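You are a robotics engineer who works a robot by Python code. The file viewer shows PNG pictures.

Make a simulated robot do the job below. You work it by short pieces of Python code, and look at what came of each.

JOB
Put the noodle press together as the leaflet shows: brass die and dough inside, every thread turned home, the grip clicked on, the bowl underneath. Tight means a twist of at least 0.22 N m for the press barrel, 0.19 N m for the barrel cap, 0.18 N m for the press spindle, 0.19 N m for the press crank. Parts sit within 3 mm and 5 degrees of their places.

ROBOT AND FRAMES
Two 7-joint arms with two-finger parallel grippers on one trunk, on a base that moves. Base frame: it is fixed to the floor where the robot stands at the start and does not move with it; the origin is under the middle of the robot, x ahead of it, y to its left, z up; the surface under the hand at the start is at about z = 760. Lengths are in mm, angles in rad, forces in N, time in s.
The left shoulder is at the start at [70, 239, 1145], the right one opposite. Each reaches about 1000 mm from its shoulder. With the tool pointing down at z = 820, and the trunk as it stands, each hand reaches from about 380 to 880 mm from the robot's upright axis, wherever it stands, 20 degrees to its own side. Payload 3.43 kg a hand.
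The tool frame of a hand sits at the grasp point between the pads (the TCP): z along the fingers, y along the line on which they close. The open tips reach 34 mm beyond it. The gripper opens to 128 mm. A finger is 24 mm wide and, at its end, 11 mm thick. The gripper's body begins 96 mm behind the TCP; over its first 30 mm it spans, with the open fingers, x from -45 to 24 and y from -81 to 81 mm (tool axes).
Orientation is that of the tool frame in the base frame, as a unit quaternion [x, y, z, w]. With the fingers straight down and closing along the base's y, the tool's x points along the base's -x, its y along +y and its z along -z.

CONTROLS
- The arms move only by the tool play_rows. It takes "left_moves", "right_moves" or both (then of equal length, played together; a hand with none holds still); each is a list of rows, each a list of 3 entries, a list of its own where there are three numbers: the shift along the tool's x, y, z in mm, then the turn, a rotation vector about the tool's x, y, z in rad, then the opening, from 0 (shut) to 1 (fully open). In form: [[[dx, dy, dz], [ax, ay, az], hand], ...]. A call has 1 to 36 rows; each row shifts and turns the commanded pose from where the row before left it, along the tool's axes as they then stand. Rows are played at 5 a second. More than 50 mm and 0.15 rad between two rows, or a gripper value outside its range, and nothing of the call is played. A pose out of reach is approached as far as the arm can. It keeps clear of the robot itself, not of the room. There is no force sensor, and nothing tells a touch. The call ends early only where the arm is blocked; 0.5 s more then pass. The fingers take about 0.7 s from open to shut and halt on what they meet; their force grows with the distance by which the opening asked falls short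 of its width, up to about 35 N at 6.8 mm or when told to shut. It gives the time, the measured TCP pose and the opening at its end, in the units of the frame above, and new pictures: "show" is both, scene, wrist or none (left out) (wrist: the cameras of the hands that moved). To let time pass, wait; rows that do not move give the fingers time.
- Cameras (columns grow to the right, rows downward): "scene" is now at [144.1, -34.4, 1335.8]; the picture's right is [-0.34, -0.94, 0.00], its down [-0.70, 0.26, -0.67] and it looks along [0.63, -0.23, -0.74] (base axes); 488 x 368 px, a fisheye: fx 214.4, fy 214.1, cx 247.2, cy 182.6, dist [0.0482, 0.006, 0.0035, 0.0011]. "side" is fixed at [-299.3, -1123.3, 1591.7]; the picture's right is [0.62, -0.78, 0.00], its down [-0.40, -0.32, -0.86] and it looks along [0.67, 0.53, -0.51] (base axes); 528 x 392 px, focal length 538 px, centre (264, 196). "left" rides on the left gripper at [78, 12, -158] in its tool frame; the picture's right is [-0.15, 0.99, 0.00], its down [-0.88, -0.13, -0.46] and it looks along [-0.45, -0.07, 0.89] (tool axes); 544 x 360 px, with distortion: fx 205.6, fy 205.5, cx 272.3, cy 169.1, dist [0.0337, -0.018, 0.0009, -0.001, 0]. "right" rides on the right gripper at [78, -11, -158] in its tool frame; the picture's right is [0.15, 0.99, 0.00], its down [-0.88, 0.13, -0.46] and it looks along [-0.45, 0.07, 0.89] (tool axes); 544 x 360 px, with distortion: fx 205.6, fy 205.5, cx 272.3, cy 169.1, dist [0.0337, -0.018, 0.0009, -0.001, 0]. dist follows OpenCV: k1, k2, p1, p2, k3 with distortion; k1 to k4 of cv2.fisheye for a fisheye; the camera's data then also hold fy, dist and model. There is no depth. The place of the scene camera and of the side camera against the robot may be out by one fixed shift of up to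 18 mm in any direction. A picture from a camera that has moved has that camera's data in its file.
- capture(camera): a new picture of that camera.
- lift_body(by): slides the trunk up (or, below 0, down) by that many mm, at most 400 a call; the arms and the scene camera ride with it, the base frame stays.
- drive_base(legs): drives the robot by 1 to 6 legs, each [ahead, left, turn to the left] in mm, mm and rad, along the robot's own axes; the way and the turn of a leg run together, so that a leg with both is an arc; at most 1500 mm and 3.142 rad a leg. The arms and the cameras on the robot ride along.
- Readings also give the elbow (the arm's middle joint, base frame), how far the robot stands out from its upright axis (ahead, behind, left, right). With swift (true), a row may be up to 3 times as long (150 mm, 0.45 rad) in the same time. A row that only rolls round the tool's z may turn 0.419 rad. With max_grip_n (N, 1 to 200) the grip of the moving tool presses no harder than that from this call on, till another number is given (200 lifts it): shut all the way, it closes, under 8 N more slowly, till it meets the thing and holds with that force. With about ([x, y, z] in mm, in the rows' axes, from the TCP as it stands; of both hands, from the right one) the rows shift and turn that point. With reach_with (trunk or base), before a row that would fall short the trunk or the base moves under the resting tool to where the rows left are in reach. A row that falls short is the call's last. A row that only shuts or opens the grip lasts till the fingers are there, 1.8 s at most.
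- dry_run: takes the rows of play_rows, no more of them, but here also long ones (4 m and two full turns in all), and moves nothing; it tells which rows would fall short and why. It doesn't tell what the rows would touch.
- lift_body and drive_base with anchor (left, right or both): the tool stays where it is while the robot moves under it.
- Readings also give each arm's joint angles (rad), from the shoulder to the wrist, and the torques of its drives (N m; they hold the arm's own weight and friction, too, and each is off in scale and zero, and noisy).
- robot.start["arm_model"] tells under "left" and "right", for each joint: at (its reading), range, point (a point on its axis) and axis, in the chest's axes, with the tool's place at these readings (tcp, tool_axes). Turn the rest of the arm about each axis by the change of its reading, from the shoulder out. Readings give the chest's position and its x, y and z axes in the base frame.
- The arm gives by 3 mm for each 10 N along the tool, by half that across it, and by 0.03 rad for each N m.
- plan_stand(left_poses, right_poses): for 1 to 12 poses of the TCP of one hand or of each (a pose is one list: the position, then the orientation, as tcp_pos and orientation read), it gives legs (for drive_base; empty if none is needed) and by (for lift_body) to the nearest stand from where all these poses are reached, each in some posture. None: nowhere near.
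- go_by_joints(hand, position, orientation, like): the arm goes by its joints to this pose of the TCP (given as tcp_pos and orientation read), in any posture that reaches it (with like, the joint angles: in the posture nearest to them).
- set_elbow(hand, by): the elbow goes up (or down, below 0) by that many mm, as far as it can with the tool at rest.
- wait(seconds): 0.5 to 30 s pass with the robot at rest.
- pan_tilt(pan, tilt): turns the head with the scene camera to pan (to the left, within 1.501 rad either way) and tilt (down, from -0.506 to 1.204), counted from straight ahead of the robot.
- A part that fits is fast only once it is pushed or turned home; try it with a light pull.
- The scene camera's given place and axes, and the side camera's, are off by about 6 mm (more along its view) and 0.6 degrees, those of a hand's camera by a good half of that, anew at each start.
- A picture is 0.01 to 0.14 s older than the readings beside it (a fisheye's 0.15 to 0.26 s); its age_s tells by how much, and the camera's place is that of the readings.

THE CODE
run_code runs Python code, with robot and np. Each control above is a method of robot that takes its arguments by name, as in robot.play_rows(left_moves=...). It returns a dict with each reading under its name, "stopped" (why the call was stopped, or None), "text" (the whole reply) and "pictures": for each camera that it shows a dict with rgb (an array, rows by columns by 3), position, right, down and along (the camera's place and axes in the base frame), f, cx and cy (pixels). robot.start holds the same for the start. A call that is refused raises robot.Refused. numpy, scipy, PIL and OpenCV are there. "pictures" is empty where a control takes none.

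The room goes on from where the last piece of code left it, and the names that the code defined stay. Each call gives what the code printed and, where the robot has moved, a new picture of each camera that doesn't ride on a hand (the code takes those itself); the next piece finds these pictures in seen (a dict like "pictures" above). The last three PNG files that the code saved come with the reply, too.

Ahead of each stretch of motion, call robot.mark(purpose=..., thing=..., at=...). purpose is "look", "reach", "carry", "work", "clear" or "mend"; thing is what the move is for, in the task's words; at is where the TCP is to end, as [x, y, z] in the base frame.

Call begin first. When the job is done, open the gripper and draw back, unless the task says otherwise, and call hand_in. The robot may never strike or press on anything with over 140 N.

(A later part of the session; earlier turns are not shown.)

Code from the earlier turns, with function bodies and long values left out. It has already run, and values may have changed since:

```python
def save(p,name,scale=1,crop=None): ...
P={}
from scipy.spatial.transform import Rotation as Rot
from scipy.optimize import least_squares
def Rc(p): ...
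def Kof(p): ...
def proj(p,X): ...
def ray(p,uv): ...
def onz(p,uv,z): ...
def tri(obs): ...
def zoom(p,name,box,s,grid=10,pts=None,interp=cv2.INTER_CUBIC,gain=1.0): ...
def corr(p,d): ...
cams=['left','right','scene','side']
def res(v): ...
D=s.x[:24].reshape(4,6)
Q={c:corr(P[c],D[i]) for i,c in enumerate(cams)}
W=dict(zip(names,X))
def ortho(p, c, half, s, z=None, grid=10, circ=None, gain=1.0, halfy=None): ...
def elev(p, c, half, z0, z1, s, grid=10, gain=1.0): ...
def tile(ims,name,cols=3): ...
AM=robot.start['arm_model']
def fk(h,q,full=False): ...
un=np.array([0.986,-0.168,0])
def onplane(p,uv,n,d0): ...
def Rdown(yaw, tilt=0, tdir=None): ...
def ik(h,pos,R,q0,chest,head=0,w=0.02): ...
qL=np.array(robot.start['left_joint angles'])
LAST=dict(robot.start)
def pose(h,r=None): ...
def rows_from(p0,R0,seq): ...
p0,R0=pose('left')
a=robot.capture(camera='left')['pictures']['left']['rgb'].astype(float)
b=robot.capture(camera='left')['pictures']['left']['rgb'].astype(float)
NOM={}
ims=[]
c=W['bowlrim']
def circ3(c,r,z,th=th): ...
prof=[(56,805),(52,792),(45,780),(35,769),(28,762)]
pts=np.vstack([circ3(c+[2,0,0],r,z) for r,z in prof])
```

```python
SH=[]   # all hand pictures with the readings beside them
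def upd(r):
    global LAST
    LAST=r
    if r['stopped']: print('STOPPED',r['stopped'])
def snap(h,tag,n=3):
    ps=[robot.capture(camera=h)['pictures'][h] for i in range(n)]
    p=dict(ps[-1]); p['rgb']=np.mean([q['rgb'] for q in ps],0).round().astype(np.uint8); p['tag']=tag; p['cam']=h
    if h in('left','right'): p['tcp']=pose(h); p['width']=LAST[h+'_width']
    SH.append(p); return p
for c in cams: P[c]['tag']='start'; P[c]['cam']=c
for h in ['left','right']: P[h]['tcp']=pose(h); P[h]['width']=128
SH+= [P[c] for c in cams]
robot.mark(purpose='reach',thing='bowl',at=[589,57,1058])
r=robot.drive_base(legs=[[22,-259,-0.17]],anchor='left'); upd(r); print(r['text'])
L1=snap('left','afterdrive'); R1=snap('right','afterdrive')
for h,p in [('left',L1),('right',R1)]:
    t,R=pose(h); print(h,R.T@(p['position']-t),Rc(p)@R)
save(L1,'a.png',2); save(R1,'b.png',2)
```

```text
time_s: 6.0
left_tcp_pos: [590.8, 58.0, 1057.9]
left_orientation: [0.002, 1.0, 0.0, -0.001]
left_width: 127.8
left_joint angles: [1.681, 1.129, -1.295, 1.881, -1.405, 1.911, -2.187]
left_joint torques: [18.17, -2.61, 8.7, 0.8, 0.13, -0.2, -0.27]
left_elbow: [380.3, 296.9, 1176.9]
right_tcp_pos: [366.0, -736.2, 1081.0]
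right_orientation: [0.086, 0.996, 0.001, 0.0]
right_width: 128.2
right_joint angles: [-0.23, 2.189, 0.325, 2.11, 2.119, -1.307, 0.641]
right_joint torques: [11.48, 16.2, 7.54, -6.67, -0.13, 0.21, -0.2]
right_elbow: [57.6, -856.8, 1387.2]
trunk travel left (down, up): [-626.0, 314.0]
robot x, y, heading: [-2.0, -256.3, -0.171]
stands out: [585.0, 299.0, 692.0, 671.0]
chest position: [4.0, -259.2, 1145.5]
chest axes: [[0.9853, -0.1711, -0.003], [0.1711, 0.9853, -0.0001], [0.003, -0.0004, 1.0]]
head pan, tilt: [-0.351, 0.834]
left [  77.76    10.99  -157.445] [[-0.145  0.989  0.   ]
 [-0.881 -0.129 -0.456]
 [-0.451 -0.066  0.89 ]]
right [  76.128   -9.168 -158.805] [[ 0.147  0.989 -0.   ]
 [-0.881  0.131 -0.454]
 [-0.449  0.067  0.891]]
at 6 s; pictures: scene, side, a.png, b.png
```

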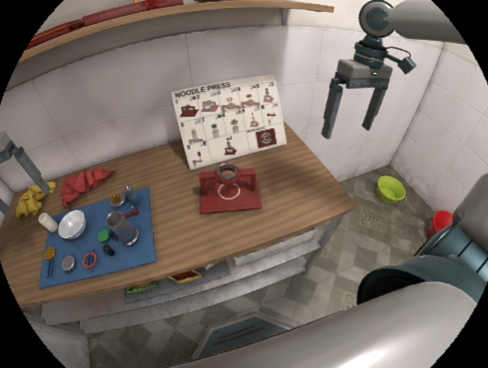

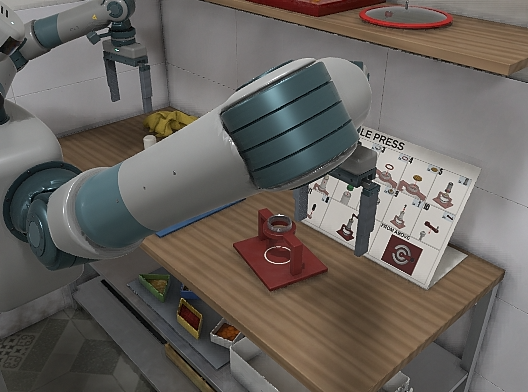

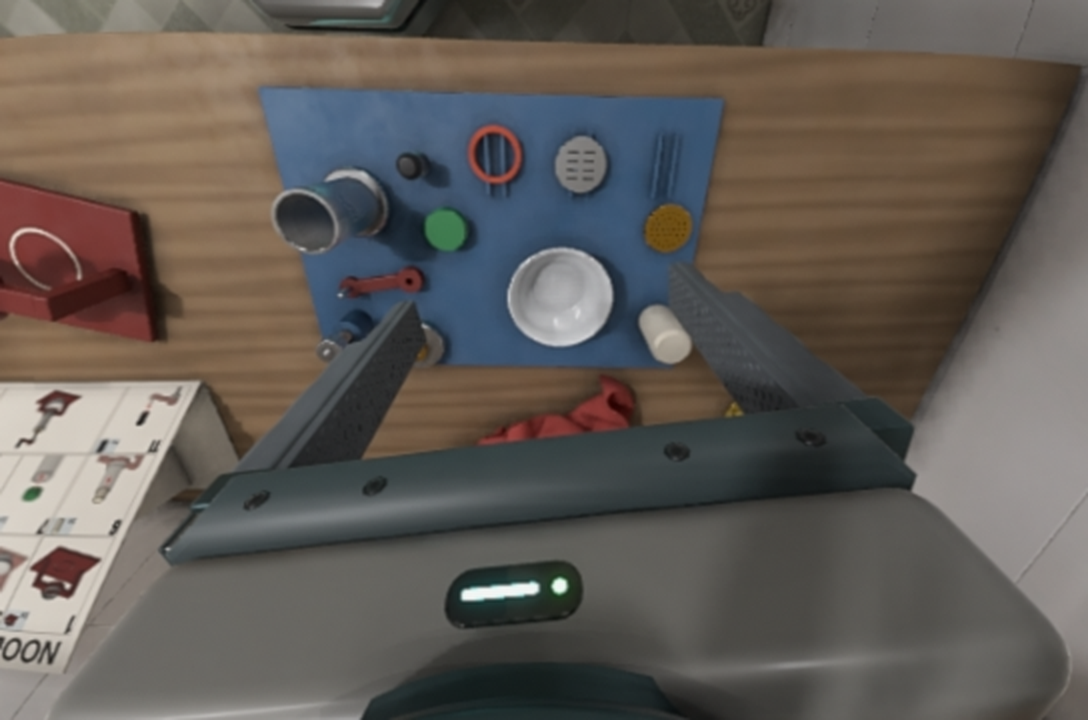

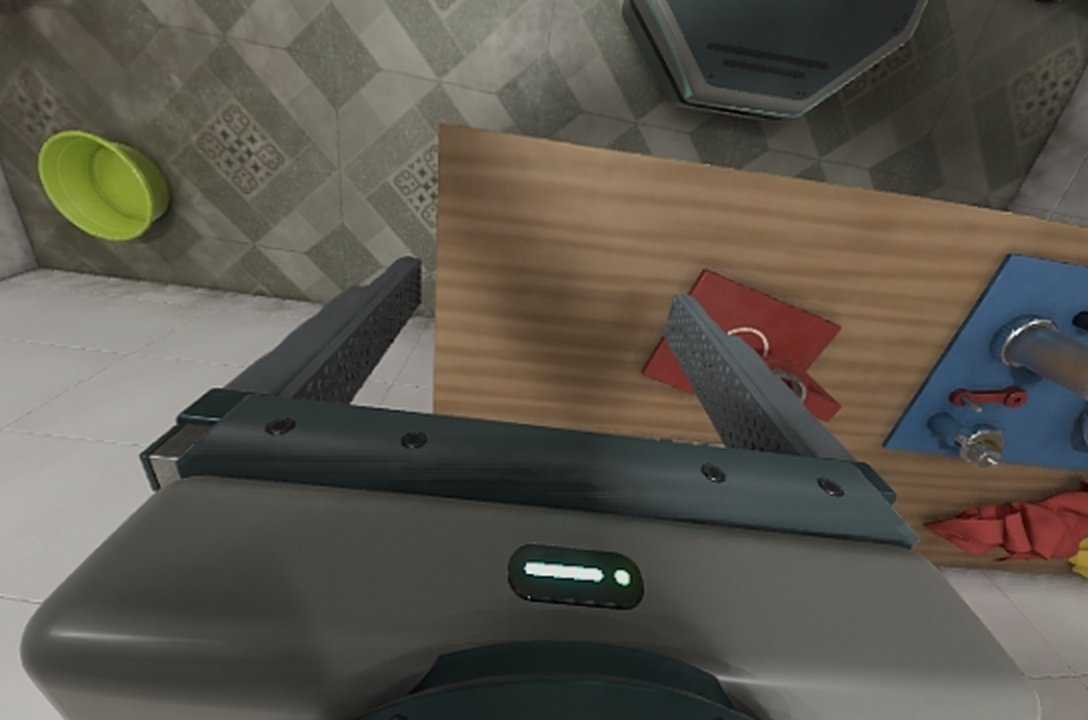

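```python
def Rv(v):
    t=np.hypot(v[4],v[5]); return Rdown(v[3],t,np.degrees(np.arctan2(v[5],v[4])))
def tovec(p,R,g,yaw0=0):
    z=R[:,2]; t=np.degrees(np.arccos(np.clip(-z[2],-1,1))); d=np.arctan2(z[1],z[0])
    R0=Rdown(0,t,np.degrees(d)); M=R0.T@R; yaw=-np.degrees(np.arctan2(M[1,0],M[0,0]))
    yaw=yaw0+(yaw-yaw0+180)%360-180
    return np.array([*p,yaw,t*np.cos(d),t*np.sin(d),g])
CMD={h:tovec(*pose(h),1.0) for h in['left','right']}
CMD['left'][3:6]=[-0.15,0,0]; CMD['right'][3:6]=[-9.8,0,0]
def dense(v0,wps,blend):
    V=[np.array(v0,float)]+[np.array(w,float) for w in wps]; out=[V[0]]
    def line(a,b): return [a+(b-a)*t for t in np.linspace(0,1,40)[1:]]
    cur=V[0]
    for i in range(1,len(V)-1):
        a,b,c=V[i-1],V[i],V[i+1]; bl=blend[i-1] if hasattr(blend,'__len__') else blend
        fa=min(0.5 if i>1 else 0.8,bl/max(np.linalg.norm((b-a)[:3]),1e-6)); fc=min(0.5 if i<len(V)-2 else 0.8,bl/max(np.linalg.norm((c-b)[:3]),1e-6))
        s=b+(a-b)*fa; e=b+(c-b)*fc
        out+=line(cur,s); out+=[(1-t)**2*s+2*t*(1-t)*b+t*t*e for t in np.linspace(0,1,30)[1:]]; cur=e
    out+=line(cur,V[-1]); return np.array(out)
def plan(h,wps,step=42,ang=0.135,blend=40,n=None,nmin=2):
    Dn=dense(CMD[h],wps,blend); Rs=Rot.from_matrix([Rv(v) for v in Dn])
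    da=(Rs[:-1].inv()*Rs[1:]).magnitude(); dp=np.linalg.norm(np.diff(Dn[:,:3],axis=0),axis=1); dg=np.abs(np.diff(Dn[:,6]))
    s=np.r_[0,np.cumsum(np.maximum.reduce([dp/step,da/ang,dg/0.3])+1e-9)]; T=s[-1]
    N=max(nmin,int(np.ceil(T+1.6))) if n is None else n
    w=np.ones(N)
    if N>=5: w[0]=0.45; w[1]=0.9; w[-1]=0.3; w[-2]=0.75
    elif N>=3: w[0]=0.6; w[-1]=0.5
    u=np.cumsum(w)/w.sum()*T
    return np.stack([np.interp(u,s,Dn[:,k]) for k in range(7)],1)
def torows(v0,V): return rows_from(v0[:3],Rv(v0),[(v[:3],Rv(v),v[6]) for v in V])
LOG=[]
def report(hs):
    for h in hs:
        m=tovec(*pose(h),0,CMD[h][3]); e=m-CMD[h]
        LOG.append((h,CMD[h].copy(),m,np.array(LAST[h+'_joint angles']),np.array(LAST[h+'_joint torques']),LAST['time_s']))
        print(h,'cmd',CMD[h].round(2),'err',e[:6].round(2),'w',LAST[h+'_width'],'\n   q',np.round(LAST[h+'_joint angles'],2),'tau',LAST[h+'_joint torques'],'chestz',LAST['chest position'][2],'t',LAST['time_s'])
def play(PL,dry=False,quiet=False,**kw):
    N=len(next(iter(PL.values()))); k=0
    if dry:
        print(N,'rows',robot.dry_run(**{h+'_moves':torows(CMD[h],V[np.unique(np.linspace(0,N-1,min(N,36)).round().astype(int))]) for h,V in PL.items()})['text']); return
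    while k<N:
        r=robot.play_rows(**{h+'_moves':torows(CMD[h],V[k:k+36]) for h,V in PL.items()},**kw); upd(r)
        if r['stopped']:
            print(r['text'])
            for h in PL: CMD[h]=tovec(*pose(h),PL[h][min(k+35,N-1)][6],CMD[h][3])
            return r
        for h,V in PL.items(): CMD[h]=V[min(k+35,N-1)].copy()
        k+=36
    if not quiet: report(PL)
    return r
def go(left=None,right=None,dry=False,step=42,ang=0.135,blend=40,nmin=2,**kw):
    Wp={h:w for h,w in [('left',left),('right',right)] if w is not None}
    N=max(len(plan(h,w,step,ang,blend,nmin=nmin)) for h,w in Wp.items())
    return play({h:plan(h,w,step,ang,blend,n=N) for h,w in Wp.items()},dry,**kw)
def along(v,d,g=None):
    v=np.array(v,float); v[:3]+=Rv(v)@np.array(d,float)
    if g is not None: v[6]=g
    return v
AX=np.array([0.395,0.919,0]); AX/=np.linalg.norm(AX); FR=np.array([-AX[1],AX[0],0])
bowlc=np.array([672.3,61.7,805.])
vb=np.r_[bowlc+FR*54,66.7,-20*FR[:2],0.24]; vb=along(vb,[0,0,-18])
vbpre=along(vb,[0,0,-60])
C0=np.array([557.8,-487.8,0])
vh=np.r_[C0-AX*70+[0,0,818],-113.3,70*AX[:2],0.45]; vh=along(vh,[0,0,-34]); vhpre=along(vh,[0,0,-50])
print(vb,vbpre,vh,vhpre)
wr=[along(vh,[25,0,-110]),vhpre]
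go(left=[along(vb,[0,0,-130],0.4),vbpre],right=wr,dry=True,blend=80)
chest=np.array(LAST['chest position']); q=np.array(LAST['right_joint angles'])
for v in plan('right',wr,blend=80)[::2]:
    q,e=ik('right',v[:3],Rv(v),q,chest,-0.171,w=0.5); print(v.round(),q.round(2),round(e,1),(Rot.from_euler('z',-0.171).apply(fk('right',q,True)[2][3])+chest).round())
```

```text
[617.032  85.455 821.914  66.7    18.375  -7.898   0.24 ] [598.179  93.558 878.296  66.7    18.375  -7.898   0.24 ] [ 517.542 -581.464  829.629 -113.3     27.642   64.311    0.45 ] [ 498.988 -624.63   846.73  -113.3     27.642   64.311    0.45 ]
19 rows right hand would fall short: row 16, 17, 18, 19 (row 16: joint 1, 5 at its end (1 is at the shoulder); short by 16.0 mm and 0.105 rad; another posture of the arm reaches the last pose; with reach_with the robot looks for a place from which the rows are in reach)
[ 369. -734. 1076.  -13.    1.    2.    1.] [-0.24  2.17  0.32  2.1   2.12 -1.28  0.67] 0.0 [  58. -862. 1384.]
[ 382. -727. 1054.  -24.    4.    9.    1.] [-0.27  2.12  0.28  2.09  2.16 -1.18  0.82] 0.0 [  56. -875. 1362.]
[ 396. -719. 1032.  -37.    7.   17.    1.] [-0.3   2.06  0.26  2.07  2.2  -1.07  0.95] 0.0 [  55. -889. 1338.]
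[ 409. -711. 1009.  -49.   10.   24.    1.] [-0.36  2.    0.24  2.05  2.27 -0.96  1.06] 0.0 [  56. -901. 1312.]
[ 423. -703.  986.  -61.   14.   32.    1.] [-0.44  1.95  0.25  2.02  2.37 -0.87  1.14] 0.0 [  59. -911. 1284.]
[ 436. -694.  964.  -74.   17.   40.    1.] [-0.57  1.91  0.29  1.97  2.51 -0.79  1.17] 0.0 [  66. -918. 1257.]
[ 450. -686.  940.  -86.   20.   47.    1.] [-0.76  1.88  0.38  1.92  2.71 -0.73  1.15] 0.0 [  79. -923. 1230.]
[ 466. -674.  914.  -98.   24.   55.    1.] [-1.11  1.85  0.66  1.85  2.86 -0.73  1.17] 0.0 [  91. -928. 1185.]
[ 485. -651.  877. -111.   27.   63.    0.] [-1.15  1.88  0.66  1.91  2.86 -0.58  1.38] 41.4 [ 106. -926. 1185.]
[ 499. -625.  847. -113.   28.   64.    0.] [-1.15  1.96  0.61  1.96  2.86 -0.44  1.44] 63.3 [ 136. -918. 1197.]
at 6 s; pictures: scene, side
```

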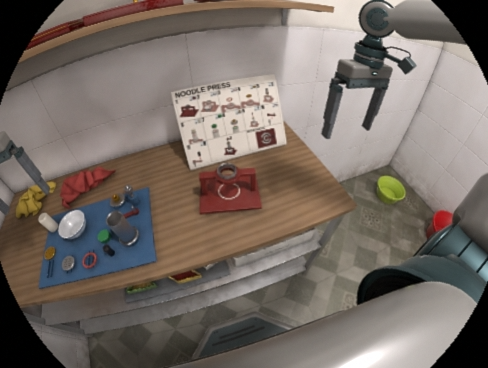

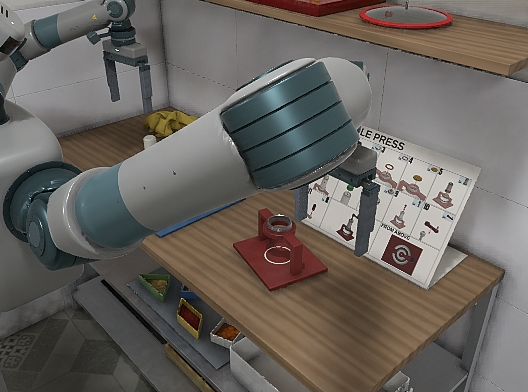

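```python
rng=np.random.default_rng(0); rg=np.array(AM['right']['range']); q0=np.array(LAST['right_joint angles'])
def world(h,q):
    a,b,pts,_=fk(h,q,True); Rh=Rot.from_euler('z',-0.171).as_matrix(); ch=np.array(LAST['chest position'])
    return Rh@a+ch,Rh@b,pts@Rh.T+ch
sol=[]
for i in range(60):
    q,e=ik('right',vhpre[:3],Rv(vhpre),rng.uniform(rg[:,0],rg[:,1]),chest,-0.171,w=0.05)
    if e<1: sol.append(q)
for q in sorted(sol,key=lambda q:np.abs(q-q0).max()):
    mar=np.minimum(q-rg[:,0],rg[:,1]-q).min()
    if mar>0.15:
        path=np.array([world('right',q0+(q-q0)*t)[0] for t in np.linspace(0,1,7)])
        print(q.round(2),'mar',mar.round(2),'elbow',world('right',q)[2][3].round(),'maxdq',np.abs(q-q0).max().round(2),'mid',path[2].round(),path[4].round())
```

```text
[ 0.5   1.12 -0.75  1.74  2.36 -0.88  1.72] mar 0.5 elbow [  84. -896.  978.] maxdq 1.08 mid [ 371. -778. 1016.] [ 419. -746.  922.]
[ 0.76  1.2  -1.13  1.74  2.58 -0.78  1.55] mar 0.28 elbow [  98. -911. 1024.] maxdq 1.45 mid [ 362. -778. 1016.] [ 414. -742.  923.]
[ 0.23  0.68 -0.01  1.74  1.83 -1.38  2.04] mar 0.62 elbow [  90. -791.  831.] maxdq 1.5 mid [ 376. -789. 1019.] [ 419. -761.  917.]
[ 0.84  1.21 -1.23  1.74  2.63 -0.76  1.51] mar 0.23 elbow [ 102. -913. 1034.] maxdq 1.55 mid [ 359. -778. 1016.] [ 413. -740.  923.]
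[ 0.23  0.62  0.06  1.74  1.78 -1.46  2.06] mar 0.55 elbow [  97. -772.  817.] maxdq 1.57 mid [ 376. -792. 1020.] [ 418. -764.  917.]
[ 0.23  0.62  0.06  1.74  1.78 -1.46  2.06] mar 0.55 elbow [  97. -772.  817.] maxdq 1.57 mid [ 376. -792. 1020.] [ 418. -764.  917.]
[ 1.08  1.22 -1.54  1.74 -0.33  0.72 -1.78] mar 0.77 elbow [ 115. -918. 1065.] maxdq 2.45 mid [ 470. -937. 1057.] [ 544. -872.  986.]
[ 1.17  1.22 -1.66  1.74 -0.27  0.7  -1.83] mar 0.77 elbow [ 121. -918. 1075.] maxdq 2.48 mid [ 464. -940. 1050.] [ 542. -872.  974.]
[ 1.49  1.19 -2.1   1.74  0.01  0.68 -2.07] mar 0.47 elbow [ 145. -917. 1116.] maxdq 2.71 mid [ 441. -941. 1020.] [ 537. -858.  929.]
[ 1.51  1.18 -2.12  1.74  0.03  0.68 -2.08] mar 0.44 elbow [ 147. -917. 1119.] maxdq 2.72 mid [ 440. -940. 1018.] [ 537. -856.  926.]
[ 1.53  1.18 -2.15  1.74  0.05  0.69 -2.1 ] mar 0.42 elbow [ 149. -917. 1122.] maxdq 2.74 mid [ 439. -940. 1016.] [ 537. -854.  923.]
[ 0.62  1.16 -0.93  1.74 -0.68  0.82 -1.5 ] mar 0.77 elbow [  90. -905. 1002.] maxdq 2.79 mid [ 508. -917. 1090.] [ 557. -851. 1040.]
[ 0.59  1.15 -0.88  1.74 -0.7   0.83 -1.48] mar 0.77 elbow [  89. -903.  996.] maxdq 2.82 mid [ 511. -915. 1093.] [ 558. -848. 1044.]
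[ 0.59  1.15 -0.88  1.74 -0.7   0.84 -1.48] mar 0.77 elbow [  89. -903.  996.] maxdq 2.82 mid [ 511. -915. 1093.] [ 558. -848. 1045.]
[ 0.51  1.12 -0.75  1.74 -0.78  0.88 -1.42] mar 0.77 elbow [  84. -896.  978.] maxdq 2.9 mid [ 519. -910. 1101.] [ 559. -840. 1057.]
[ 0.47  1.1  -0.69  1.74 -0.82  0.9  -1.4 ] mar 0.77 elbow [  82. -893.  970.] maxdq 2.93 mid [ 522. -907. 1104.] [ 559. -837. 1062.]
[ 0.41  1.07 -0.6   1.74 -0.88  0.94 -1.35] mar 0.77 elbow [  79. -886.  955.] maxdq 3.0 mid [ 528. -903. 1111.] [ 559. -830. 1072.]
[ 0.25  0.84 -0.2   1.74 -1.16  1.2  -1.17] mar 0.77 elbow [  77. -834.  875.] maxdq 3.28 mid [ 549. -884. 1152.] [ 541. -801. 1122.]
[ 0.23  0.74 -0.07  1.74 -1.26  1.31 -1.12] mar 0.69 elbow [  84. -807.  846.] maxdq 3.38 mid [ 553. -878. 1171.] [ 528. -793. 1140.]
[ 0.23  0.67  0.01  1.74 -1.32  1.4  -1.1 ] mar 0.6 elbow [  91. -786.  827.] maxdq 3.44 mid [ 554. -874. 1186.] [ 517. -788. 1153.]
[ 0.23  0.62  0.07  1.74 -1.37  1.47 -1.08] mar 0.54 elbow [  97. -771.  816.] maxdq 3.49 mid [ 554. -872. 1197.] [ 509. -786. 1161.]
[ 0.24  0.54  0.15  1.74 -1.43  1.56 -1.06] mar 0.45 elbow [ 109. -747.  800.] maxdq 3.55 mid [ 553. -869. 1214.] [ 496. -782. 1172.]
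at 6 s; pictures: none, as the robot has not moved
```

```python
robot.mark(purpose='reach',thing='press stand',at=vhpre[:3].round().tolist())
r=robot.go_by_joints(hand='right',position=vhpre[:3].tolist(),orientation=Rot.from_matrix(Rv(vhpre)).as_quat().tolist(),like=[0.5,1.12,-0.75,1.74,2.36,-0.88,1.72]); upd(r)
CMD['right']=vhpre.copy(); CMD['right'][6]=1.0; report(['right'])
R2=snap('right','prehold')
robot.mark(purpose='reach',thing='bowl',at=vb[:3].round().tolist())
go(left=[along(vb,[0,0,-130],0.4),vbpre],blend=80)
L2=snap('left','prebowl')
save(L2,'a.png',2); save(R2,'b.png',2)
```

```text
right cmd [ 498.99 -624.63  846.73 -113.3    27.64   64.31    1.  ] err [ 0.41 -0.57 -0.53  0.29 -0.27  0.07] w 128.2 
   q [ 0.48  1.11 -0.71  1.75  2.34 -0.89  1.74] tau [13.93, 16.7, 9.32, 1.51, 0.76, 0.35, -0.14] chestz 1145.8 t 10.3
left cmd [598.18  93.56 878.3   66.7   18.37  -7.9    0.24] err [-0.28  1.74 -0.1  -0.06 -0.12  0.05] w 30.9 
   q [ 1.28  1.41 -1.38  2.1  -1.82  1.2  -1.08] tau [14.01, 6.21, 8.97, 2.43, 0.1, -0.68, -0.28] chestz 1145.8 t 13.6
at 14 s; pictures: scene, side, a.png, b.png
```

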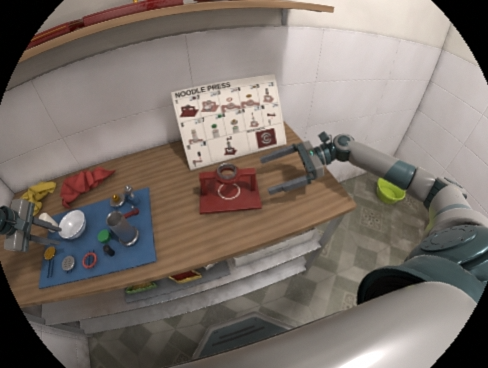

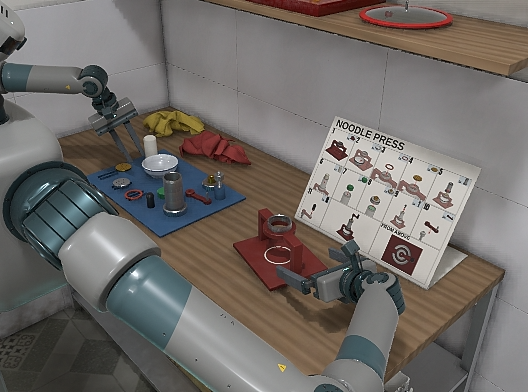

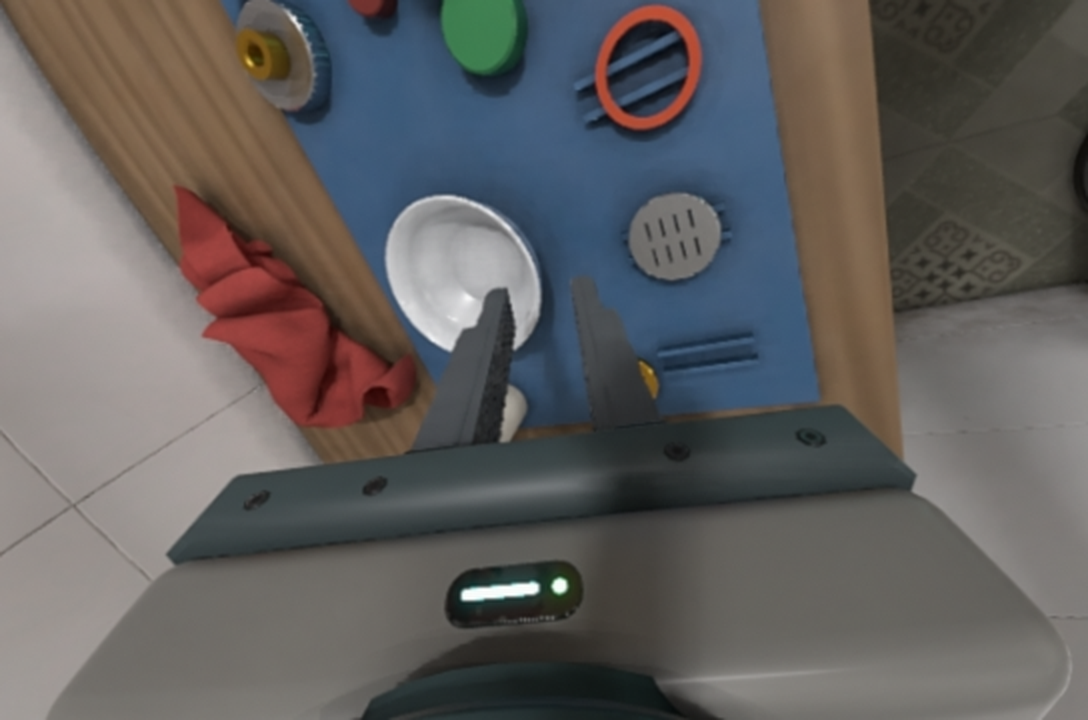

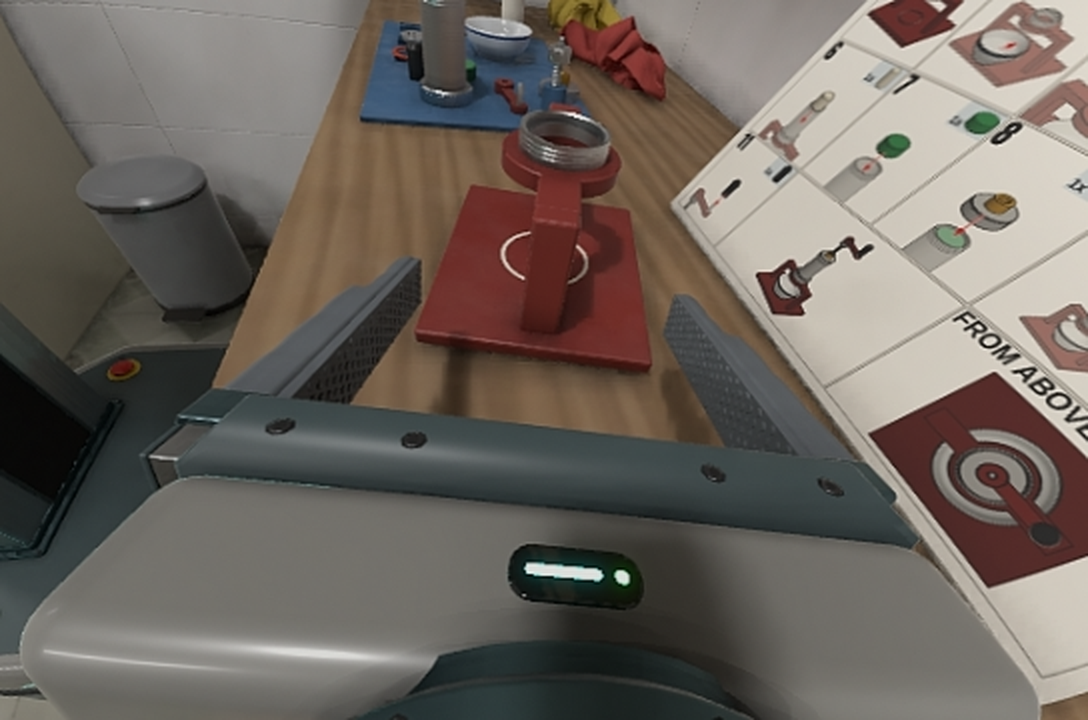

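```python
def mount_obs(p):
    t,R=p['tcp']; return R.T@(p['position']-t), Rc(p)@R
for h in ['left','right']:
    ms=[mount_obs(p) for p in SH if p['cam']==h]
    print(h,[m[0].round(1) for m in ms])
    NOM[h]=(np.mean([m[0] for m in ms]+[np.array([78,12 if h=='left' else -11,-158.])]*3,0),Rot.from_matrix([m[1] for m in ms]).mean().as_matrix())
DC={c:D[i].copy() for i,c in enumerate(cams)}
def cq(p): return corr(p,DC[p['cam']])
tile([ortho(cq(L2),W[n],40,5) for n in ['gasket','gdie','green']]+[ortho(cq(L2),bowlc,66,3),ortho(cq(L2),[716,-114.6,778],40,5),ortho(cq(L2),W['captop'],40,5)],'a.png')
zoom(R2,'b.png',(200,40,340,195),7.5)
zoom(R2,'c.png',(170,0,310,75),10)
```

```text
left [array([  78.2,   10.3, -158.6]), array([  77.8,   11. , -157.4]), array([  77.9,   11. , -157.5])]
right [array([  77.4,  -10. , -157.9]), array([  76.1,   -9.2, -158.8]), array([  78.1,  -12.5, -157.3])]
at 14 s; pictures: a.png, b.png, c.png
```

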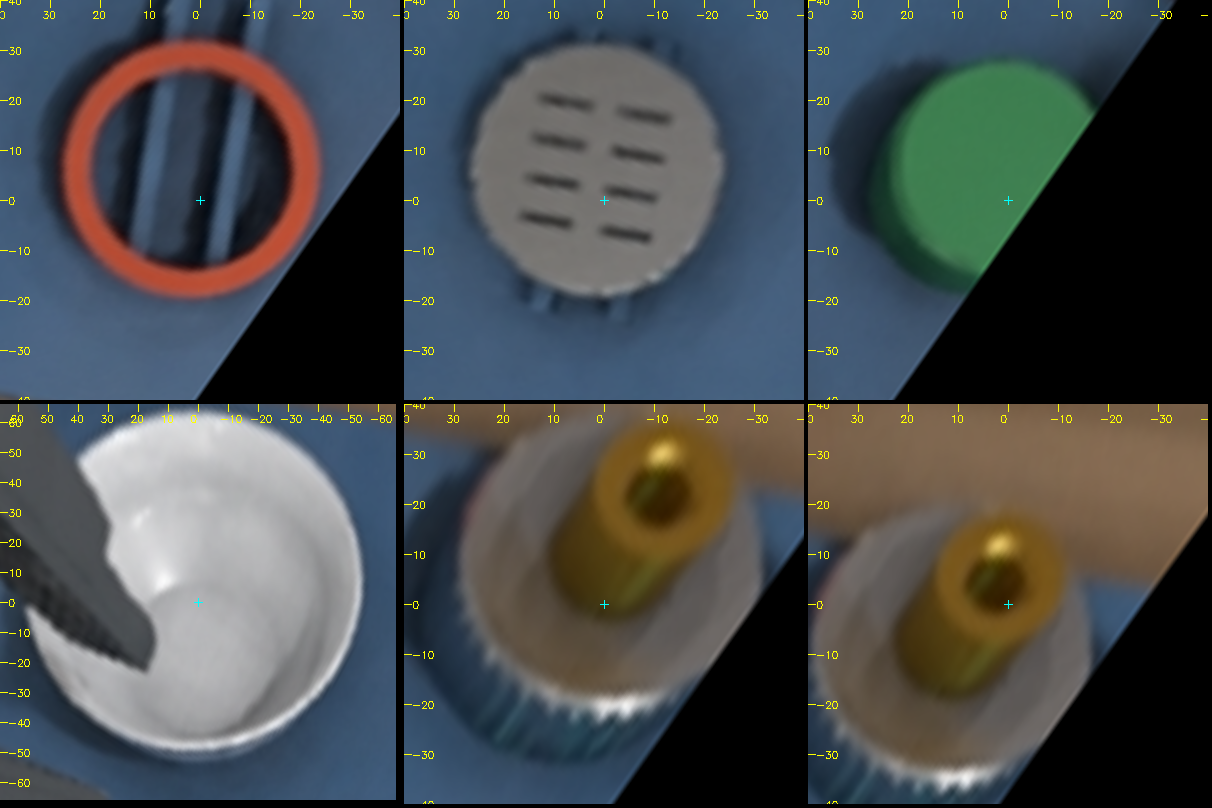

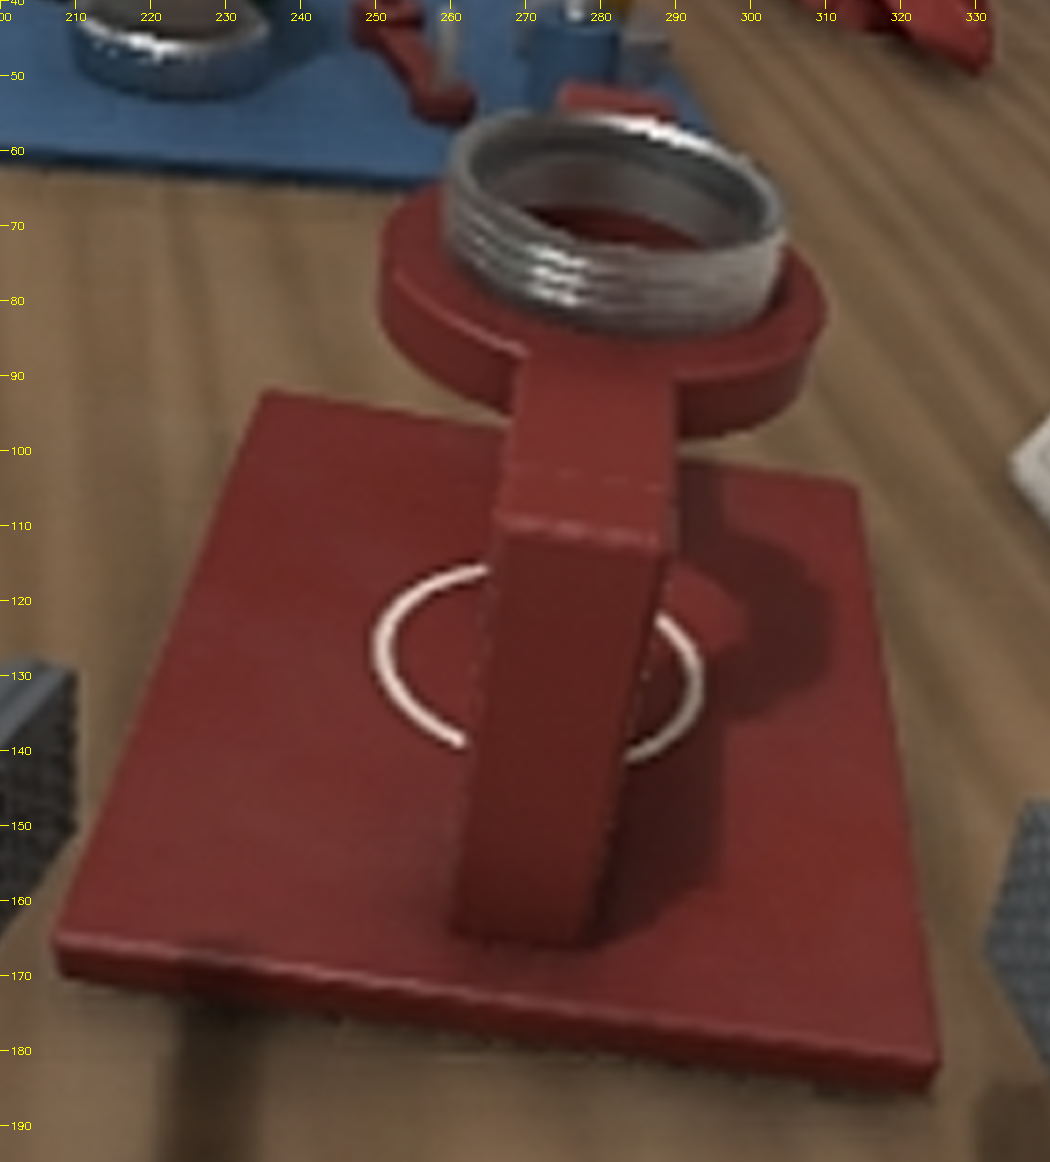

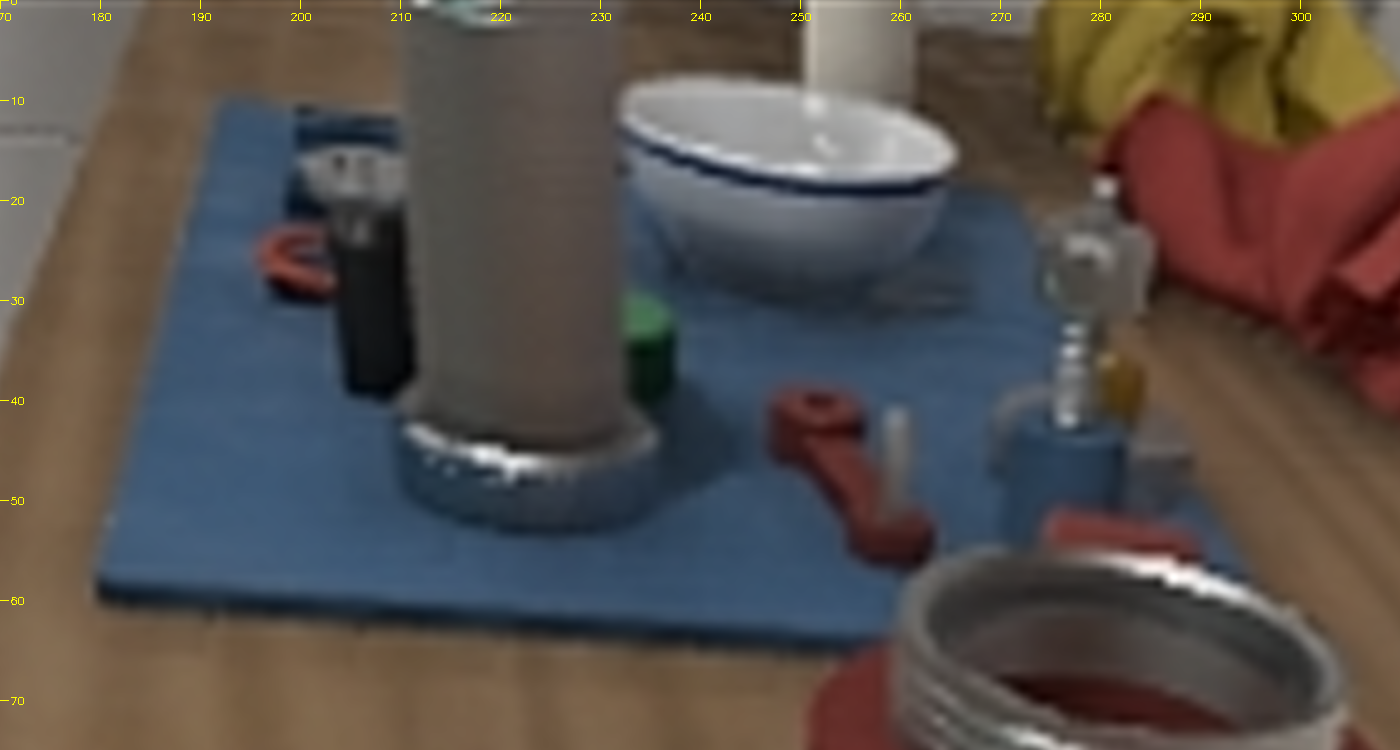

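```python
from scipy.ndimage import map_coordinates, gaussian_filter1d
def camray(p,uv):
    q=dict(p); q['right'],q['down'],q['along']=np.eye(3); return ray(q,uv)
def base_pose(p):
    # camera pose before the mount correction, from the mean of the two readings
    if p['cam'] in NOM:
        h=p['cam']; t,R=p['tcp']; R2_=Rc(p).T@NOM[h][1]; Rm=Rot.from_matrix([R,R2_]).mean().as_matrix()
        t2=p['position']-Rm@NOM[h][0]; return (t+t2)/2,Rm
    return np.array(p['position'],float),Rc(p).T
def campose(p,dm,dp):
    t,R=p['bp']; t=t+dp[:3]; R=Rot.from_rotvec(dp[3:]).as_matrix()@R
    if p['cam'] in NOM: m,Rm=NOM[p['cam']]
    else: m,Rm=np.zeros(3),np.eye(3)
    Rcam=Rot.from_rotvec(dm[3:]).as_matrix()@Rm@R.T
    return t+R@(m+dm[:3]),Rcam
MT={c:np.zeros(6) for c in cams}; MT['scene']=DC['scene'].copy(); MT['side']=DC['side'].copy()
def cq(p,dp=None):
    if 'bp' not in p: p['bp']=base_pose(p); p['dp']=np.zeros(6)
    q=dict(p); q['position'],R=campose(p,MT[p['cam']],p['dp'] if dp is None else dp); q['right'],q['down'],q['along']=R; return q
def toolcam(p):
    q=dict(p); m,Rm=NOM[p['cam']]; dm=MT[p['cam']]; q['position']=m+dm[:3]; q['right'],q['down'],q['along']=Rot.from_rotvec(dm[3:]).as_matrix()@Rm; return q
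def edges(q,c,r,zt,zb=None,kind='top',arc=(0,360),sr=2.5,mode='edge',stepdeg=6,thr=4,chan=None):
    # arc is counted from the direction towards the camera, counter-clockwise from above
    a0=np.arctan2(q['position'][1]-c[1],q['position'][0]-c[0]); out=[]; im=q['rgb'].astype(float)
    if chan is not None: im=(im@np.array(chan,float))[...,None]
    arcs=arc if hasattr(arc[0],'__len__') else [arc]
    for a in np.concatenate([np.arange(s,e,stepdeg) for s,e in arcs]):
        near=np.cos(np.radians(a))*np.hypot(*(q['position'][:2]-np.array(c[:2])))>r
        low=(kind=='sil' and near) or (kind=='hole' and not near); z=zb if low else zt
        t=a0+np.radians(a); u=proj(q,[[c[0]+rr*np.cos(t+dt),c[1]+rr*np.sin(t+dt),z] for rr,dt in[(r,0),(r,0.01),(r+1,0)]])
        tg=u[1]-u[0]; tg/=np.linalg.norm(tg); n=np.array([tg[1],-tg[0]]); k=n@(u[2]-u[0]); n*=np.sign(k)
        if not(3<u[0,0]<im.shape[1]-4 and 3<u[0,1]<im.shape[0]-4): continue
        s=np.arange(-sr-1,sr+1.01,0.1); S=u[0]+s[:,None]*n
        pr=np.mean([np.stack([map_coordinates(im[...,j],[(S+o*tg)[:,1],(S+o*tg)[:,0]],order=1) for j in range(im.shape[2])],1) for o in(-0.7,0,0.7)],0)
        if mode=='ridge': g=gaussian_filter1d(pr.mean(1),6,mode='nearest'); g=g-g.min()
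        elif mode=='edge': g=np.linalg.norm(gaussian_filter1d(pr,6,axis=0,order=1,mode='nearest'),axis=1)*10
        else: g=gaussian_filter1d(pr.mean(1),6,order=1,mode='nearest')*10*(1 if mode=='up' else -1)
        i=10+np.argmax(g[10:-10])
        if g[i]>thr and 10<i<len(g)-11: out.append([*S[i],abs(k),low])
    return np.array(out).reshape(-1,4)
def fitc(q,E,c,r,zt,zb=None,fixr=False):
    d=ray(q,E[:,:2]); z=np.where(E[:,3]>0,zb if zb is not None else zt,zt); X=q['position']+d*((z-q['position'][2])/d[:,2])[:,None]
    s=least_squares(lambda v:(np.hypot(X[:,0]-v[0],X[:,1]-v[1])-(r if fixr else v[2]))*E[:,2],[c[0],c[1],r],loss='cauchy',f_scale=0.3)
    return s.x,np.median(np.abs(s.fun))
def findc(p,c,r,zt,zb=None,show=None,fixr=False,**kw):
    q=cq(p); c=np.array(c[:2],float); sr=kw.pop('sr',2.5)
    for it in range(3):
        E=edges(q,c,r,zt,zb,sr=sr if it==0 else min(sr,1.6),**kw); v,e=fitc(q,E,c,r,zt,zb,fixr); c=v[:2]; r=v[2]
    if show is not None:
        u=E[:,:2]; m=(u.max(0)+u.min(0))/2; hw=np.ptp(u,axis=0).max()/2+5
        show.append(zoom(p,None,(m[0]-hw,m[1]-hw,m[0]+hw,m[1]+hw),160/hw,grid=0,pts=u))
    return E,v,e
OBS=[]  # (picture, circle name, edges)
CIR={'gasketO':['gasket',25.7],'gasketI':['gasket',20],'gdie':['gdie',25.2],'die':['die',25.2],'bowl':['bowl',56],'ring':['ring',34.5],'neckO':['neck',29.3],'barrelO':['barrel',26],'green':['green',21.7]}
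BOD={'gasket':[525.5,17.4,775.5,772.5],'gdie':[547,99.5,777.6,772],'die':[623.5,185.5,769,763],'bowl':[672.3,61.7,805,805],'ring':[557.7,-487.8,768.7,768.7],'neck':[558.5,-487.7,866.5,866.5],'barrel':[549.3,-132,874.4,874.4],'green':[587.8,-47.6,781.3,763]}
sh=[]
def add(p,cn,off=(0,0),**kw):
    b,r=CIR[cn]; B=BOD[b]; E,v,e=findc(p,np.array(B[:2])+off,r,B[2],B[3],show=sh,**kw); print(p['cam'],p['tag'],cn,v.round(2),len(E),e.round(2))
    OBS[:]=[o for o in OBS if not(o[0] is p and o[1]==cn)]; OBS.append((p,cn,E))
for p,off in [(P['left'],(0,0)),(L1,(0,0)),(L2,(3,1))]:
    add(p,'gasketO',off,kind='sil',chan=(1,0,-1),mode='down',sr=4); add(p,'gasketI',off,kind='hole',chan=(1,0,-1),mode='up',sr=4)
    add(p,'gdie',off,arc=(70,290),chan=(1,0,0),mode='down',sr=4)
    if p is not L2:
        add(p,'die',kind='sil',chan=(1,0,-1),mode='down',sr=4); add(p,'bowl',mode='down',sr=4); add(p,'barrelO',arc=(80,280),mode='down',sr=3)
add(L2,'bowl',(3,1),arc=(-20,200),mode='down',sr=4)
add(P['right'],'gasketO',kind='sil',chan=(1,0,-1),mode='down');add(P['right'],'die',kind='sil',chan=(1,0,-1),mode='down')
add(P['right'],'ring',arc=(-70,100),mode='ridge',chan=(0,1,0)); add(R2,'ring',arc=[(40,130),(210,320)],mode='ridge',chan=(0,1,0),sr=4)
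tile(sh,'a.png',5)
zoom(L2,'b.png',(230,130,320,200),12,gain=1.4)
zoom(R1,'c.png',(310,120,544,245),6)
```

```text
left start gasketO [528.21  17.62  25.86] 60 0.09
left start gasketI [528.01  17.44  19.22] 60 0.05
left start gdie [549.86  99.27  24.69] 37 0.1
left start die [627.11 185.64  24.57] 60 0.1
left start bowl [675.22  60.79  56.21] 60 0.1
left start barrelO [ 551.01 -132.82   25.64] 34 0.1
left afterdrive gasketO [529.26  16.97  25.9 ] 60 0.09
left afterdrive gasketI [529.    16.89  19.17] 60 0.09
left afterdrive gdie [550.53  98.56  24.78] 37 0.08
left afterdrive die [627.98 184.96  24.5 ] 60 0.1
left afterdrive bowl [676.02  60.18  56.2 ] 60 0.09
left afterdrive barrelO [ 552.23 -133.48   25.67] 30 0.12
left prebowl gasketO [532.13  20.77  25.42] 56 0.01
left prebowl gasketI [532.14  20.51  20.24] 60 0.1
left prebowl gdie [553.63 102.41  25.07] 37 0.1
left prebowl bowl [680.74  64.71  56.56] 37 0.08
right start gasketO [522.29  18.33  25.66] 60 0.09
right start die [620.94 188.27  22.89] 60 0.25
right start ring [ 556.66 -485.45   34.48] 29 0.01
right prehold ring [ 565.8  -475.16   35.22] 34 0.01
at 14 s; pictures: a.png, b.png, c.png
```

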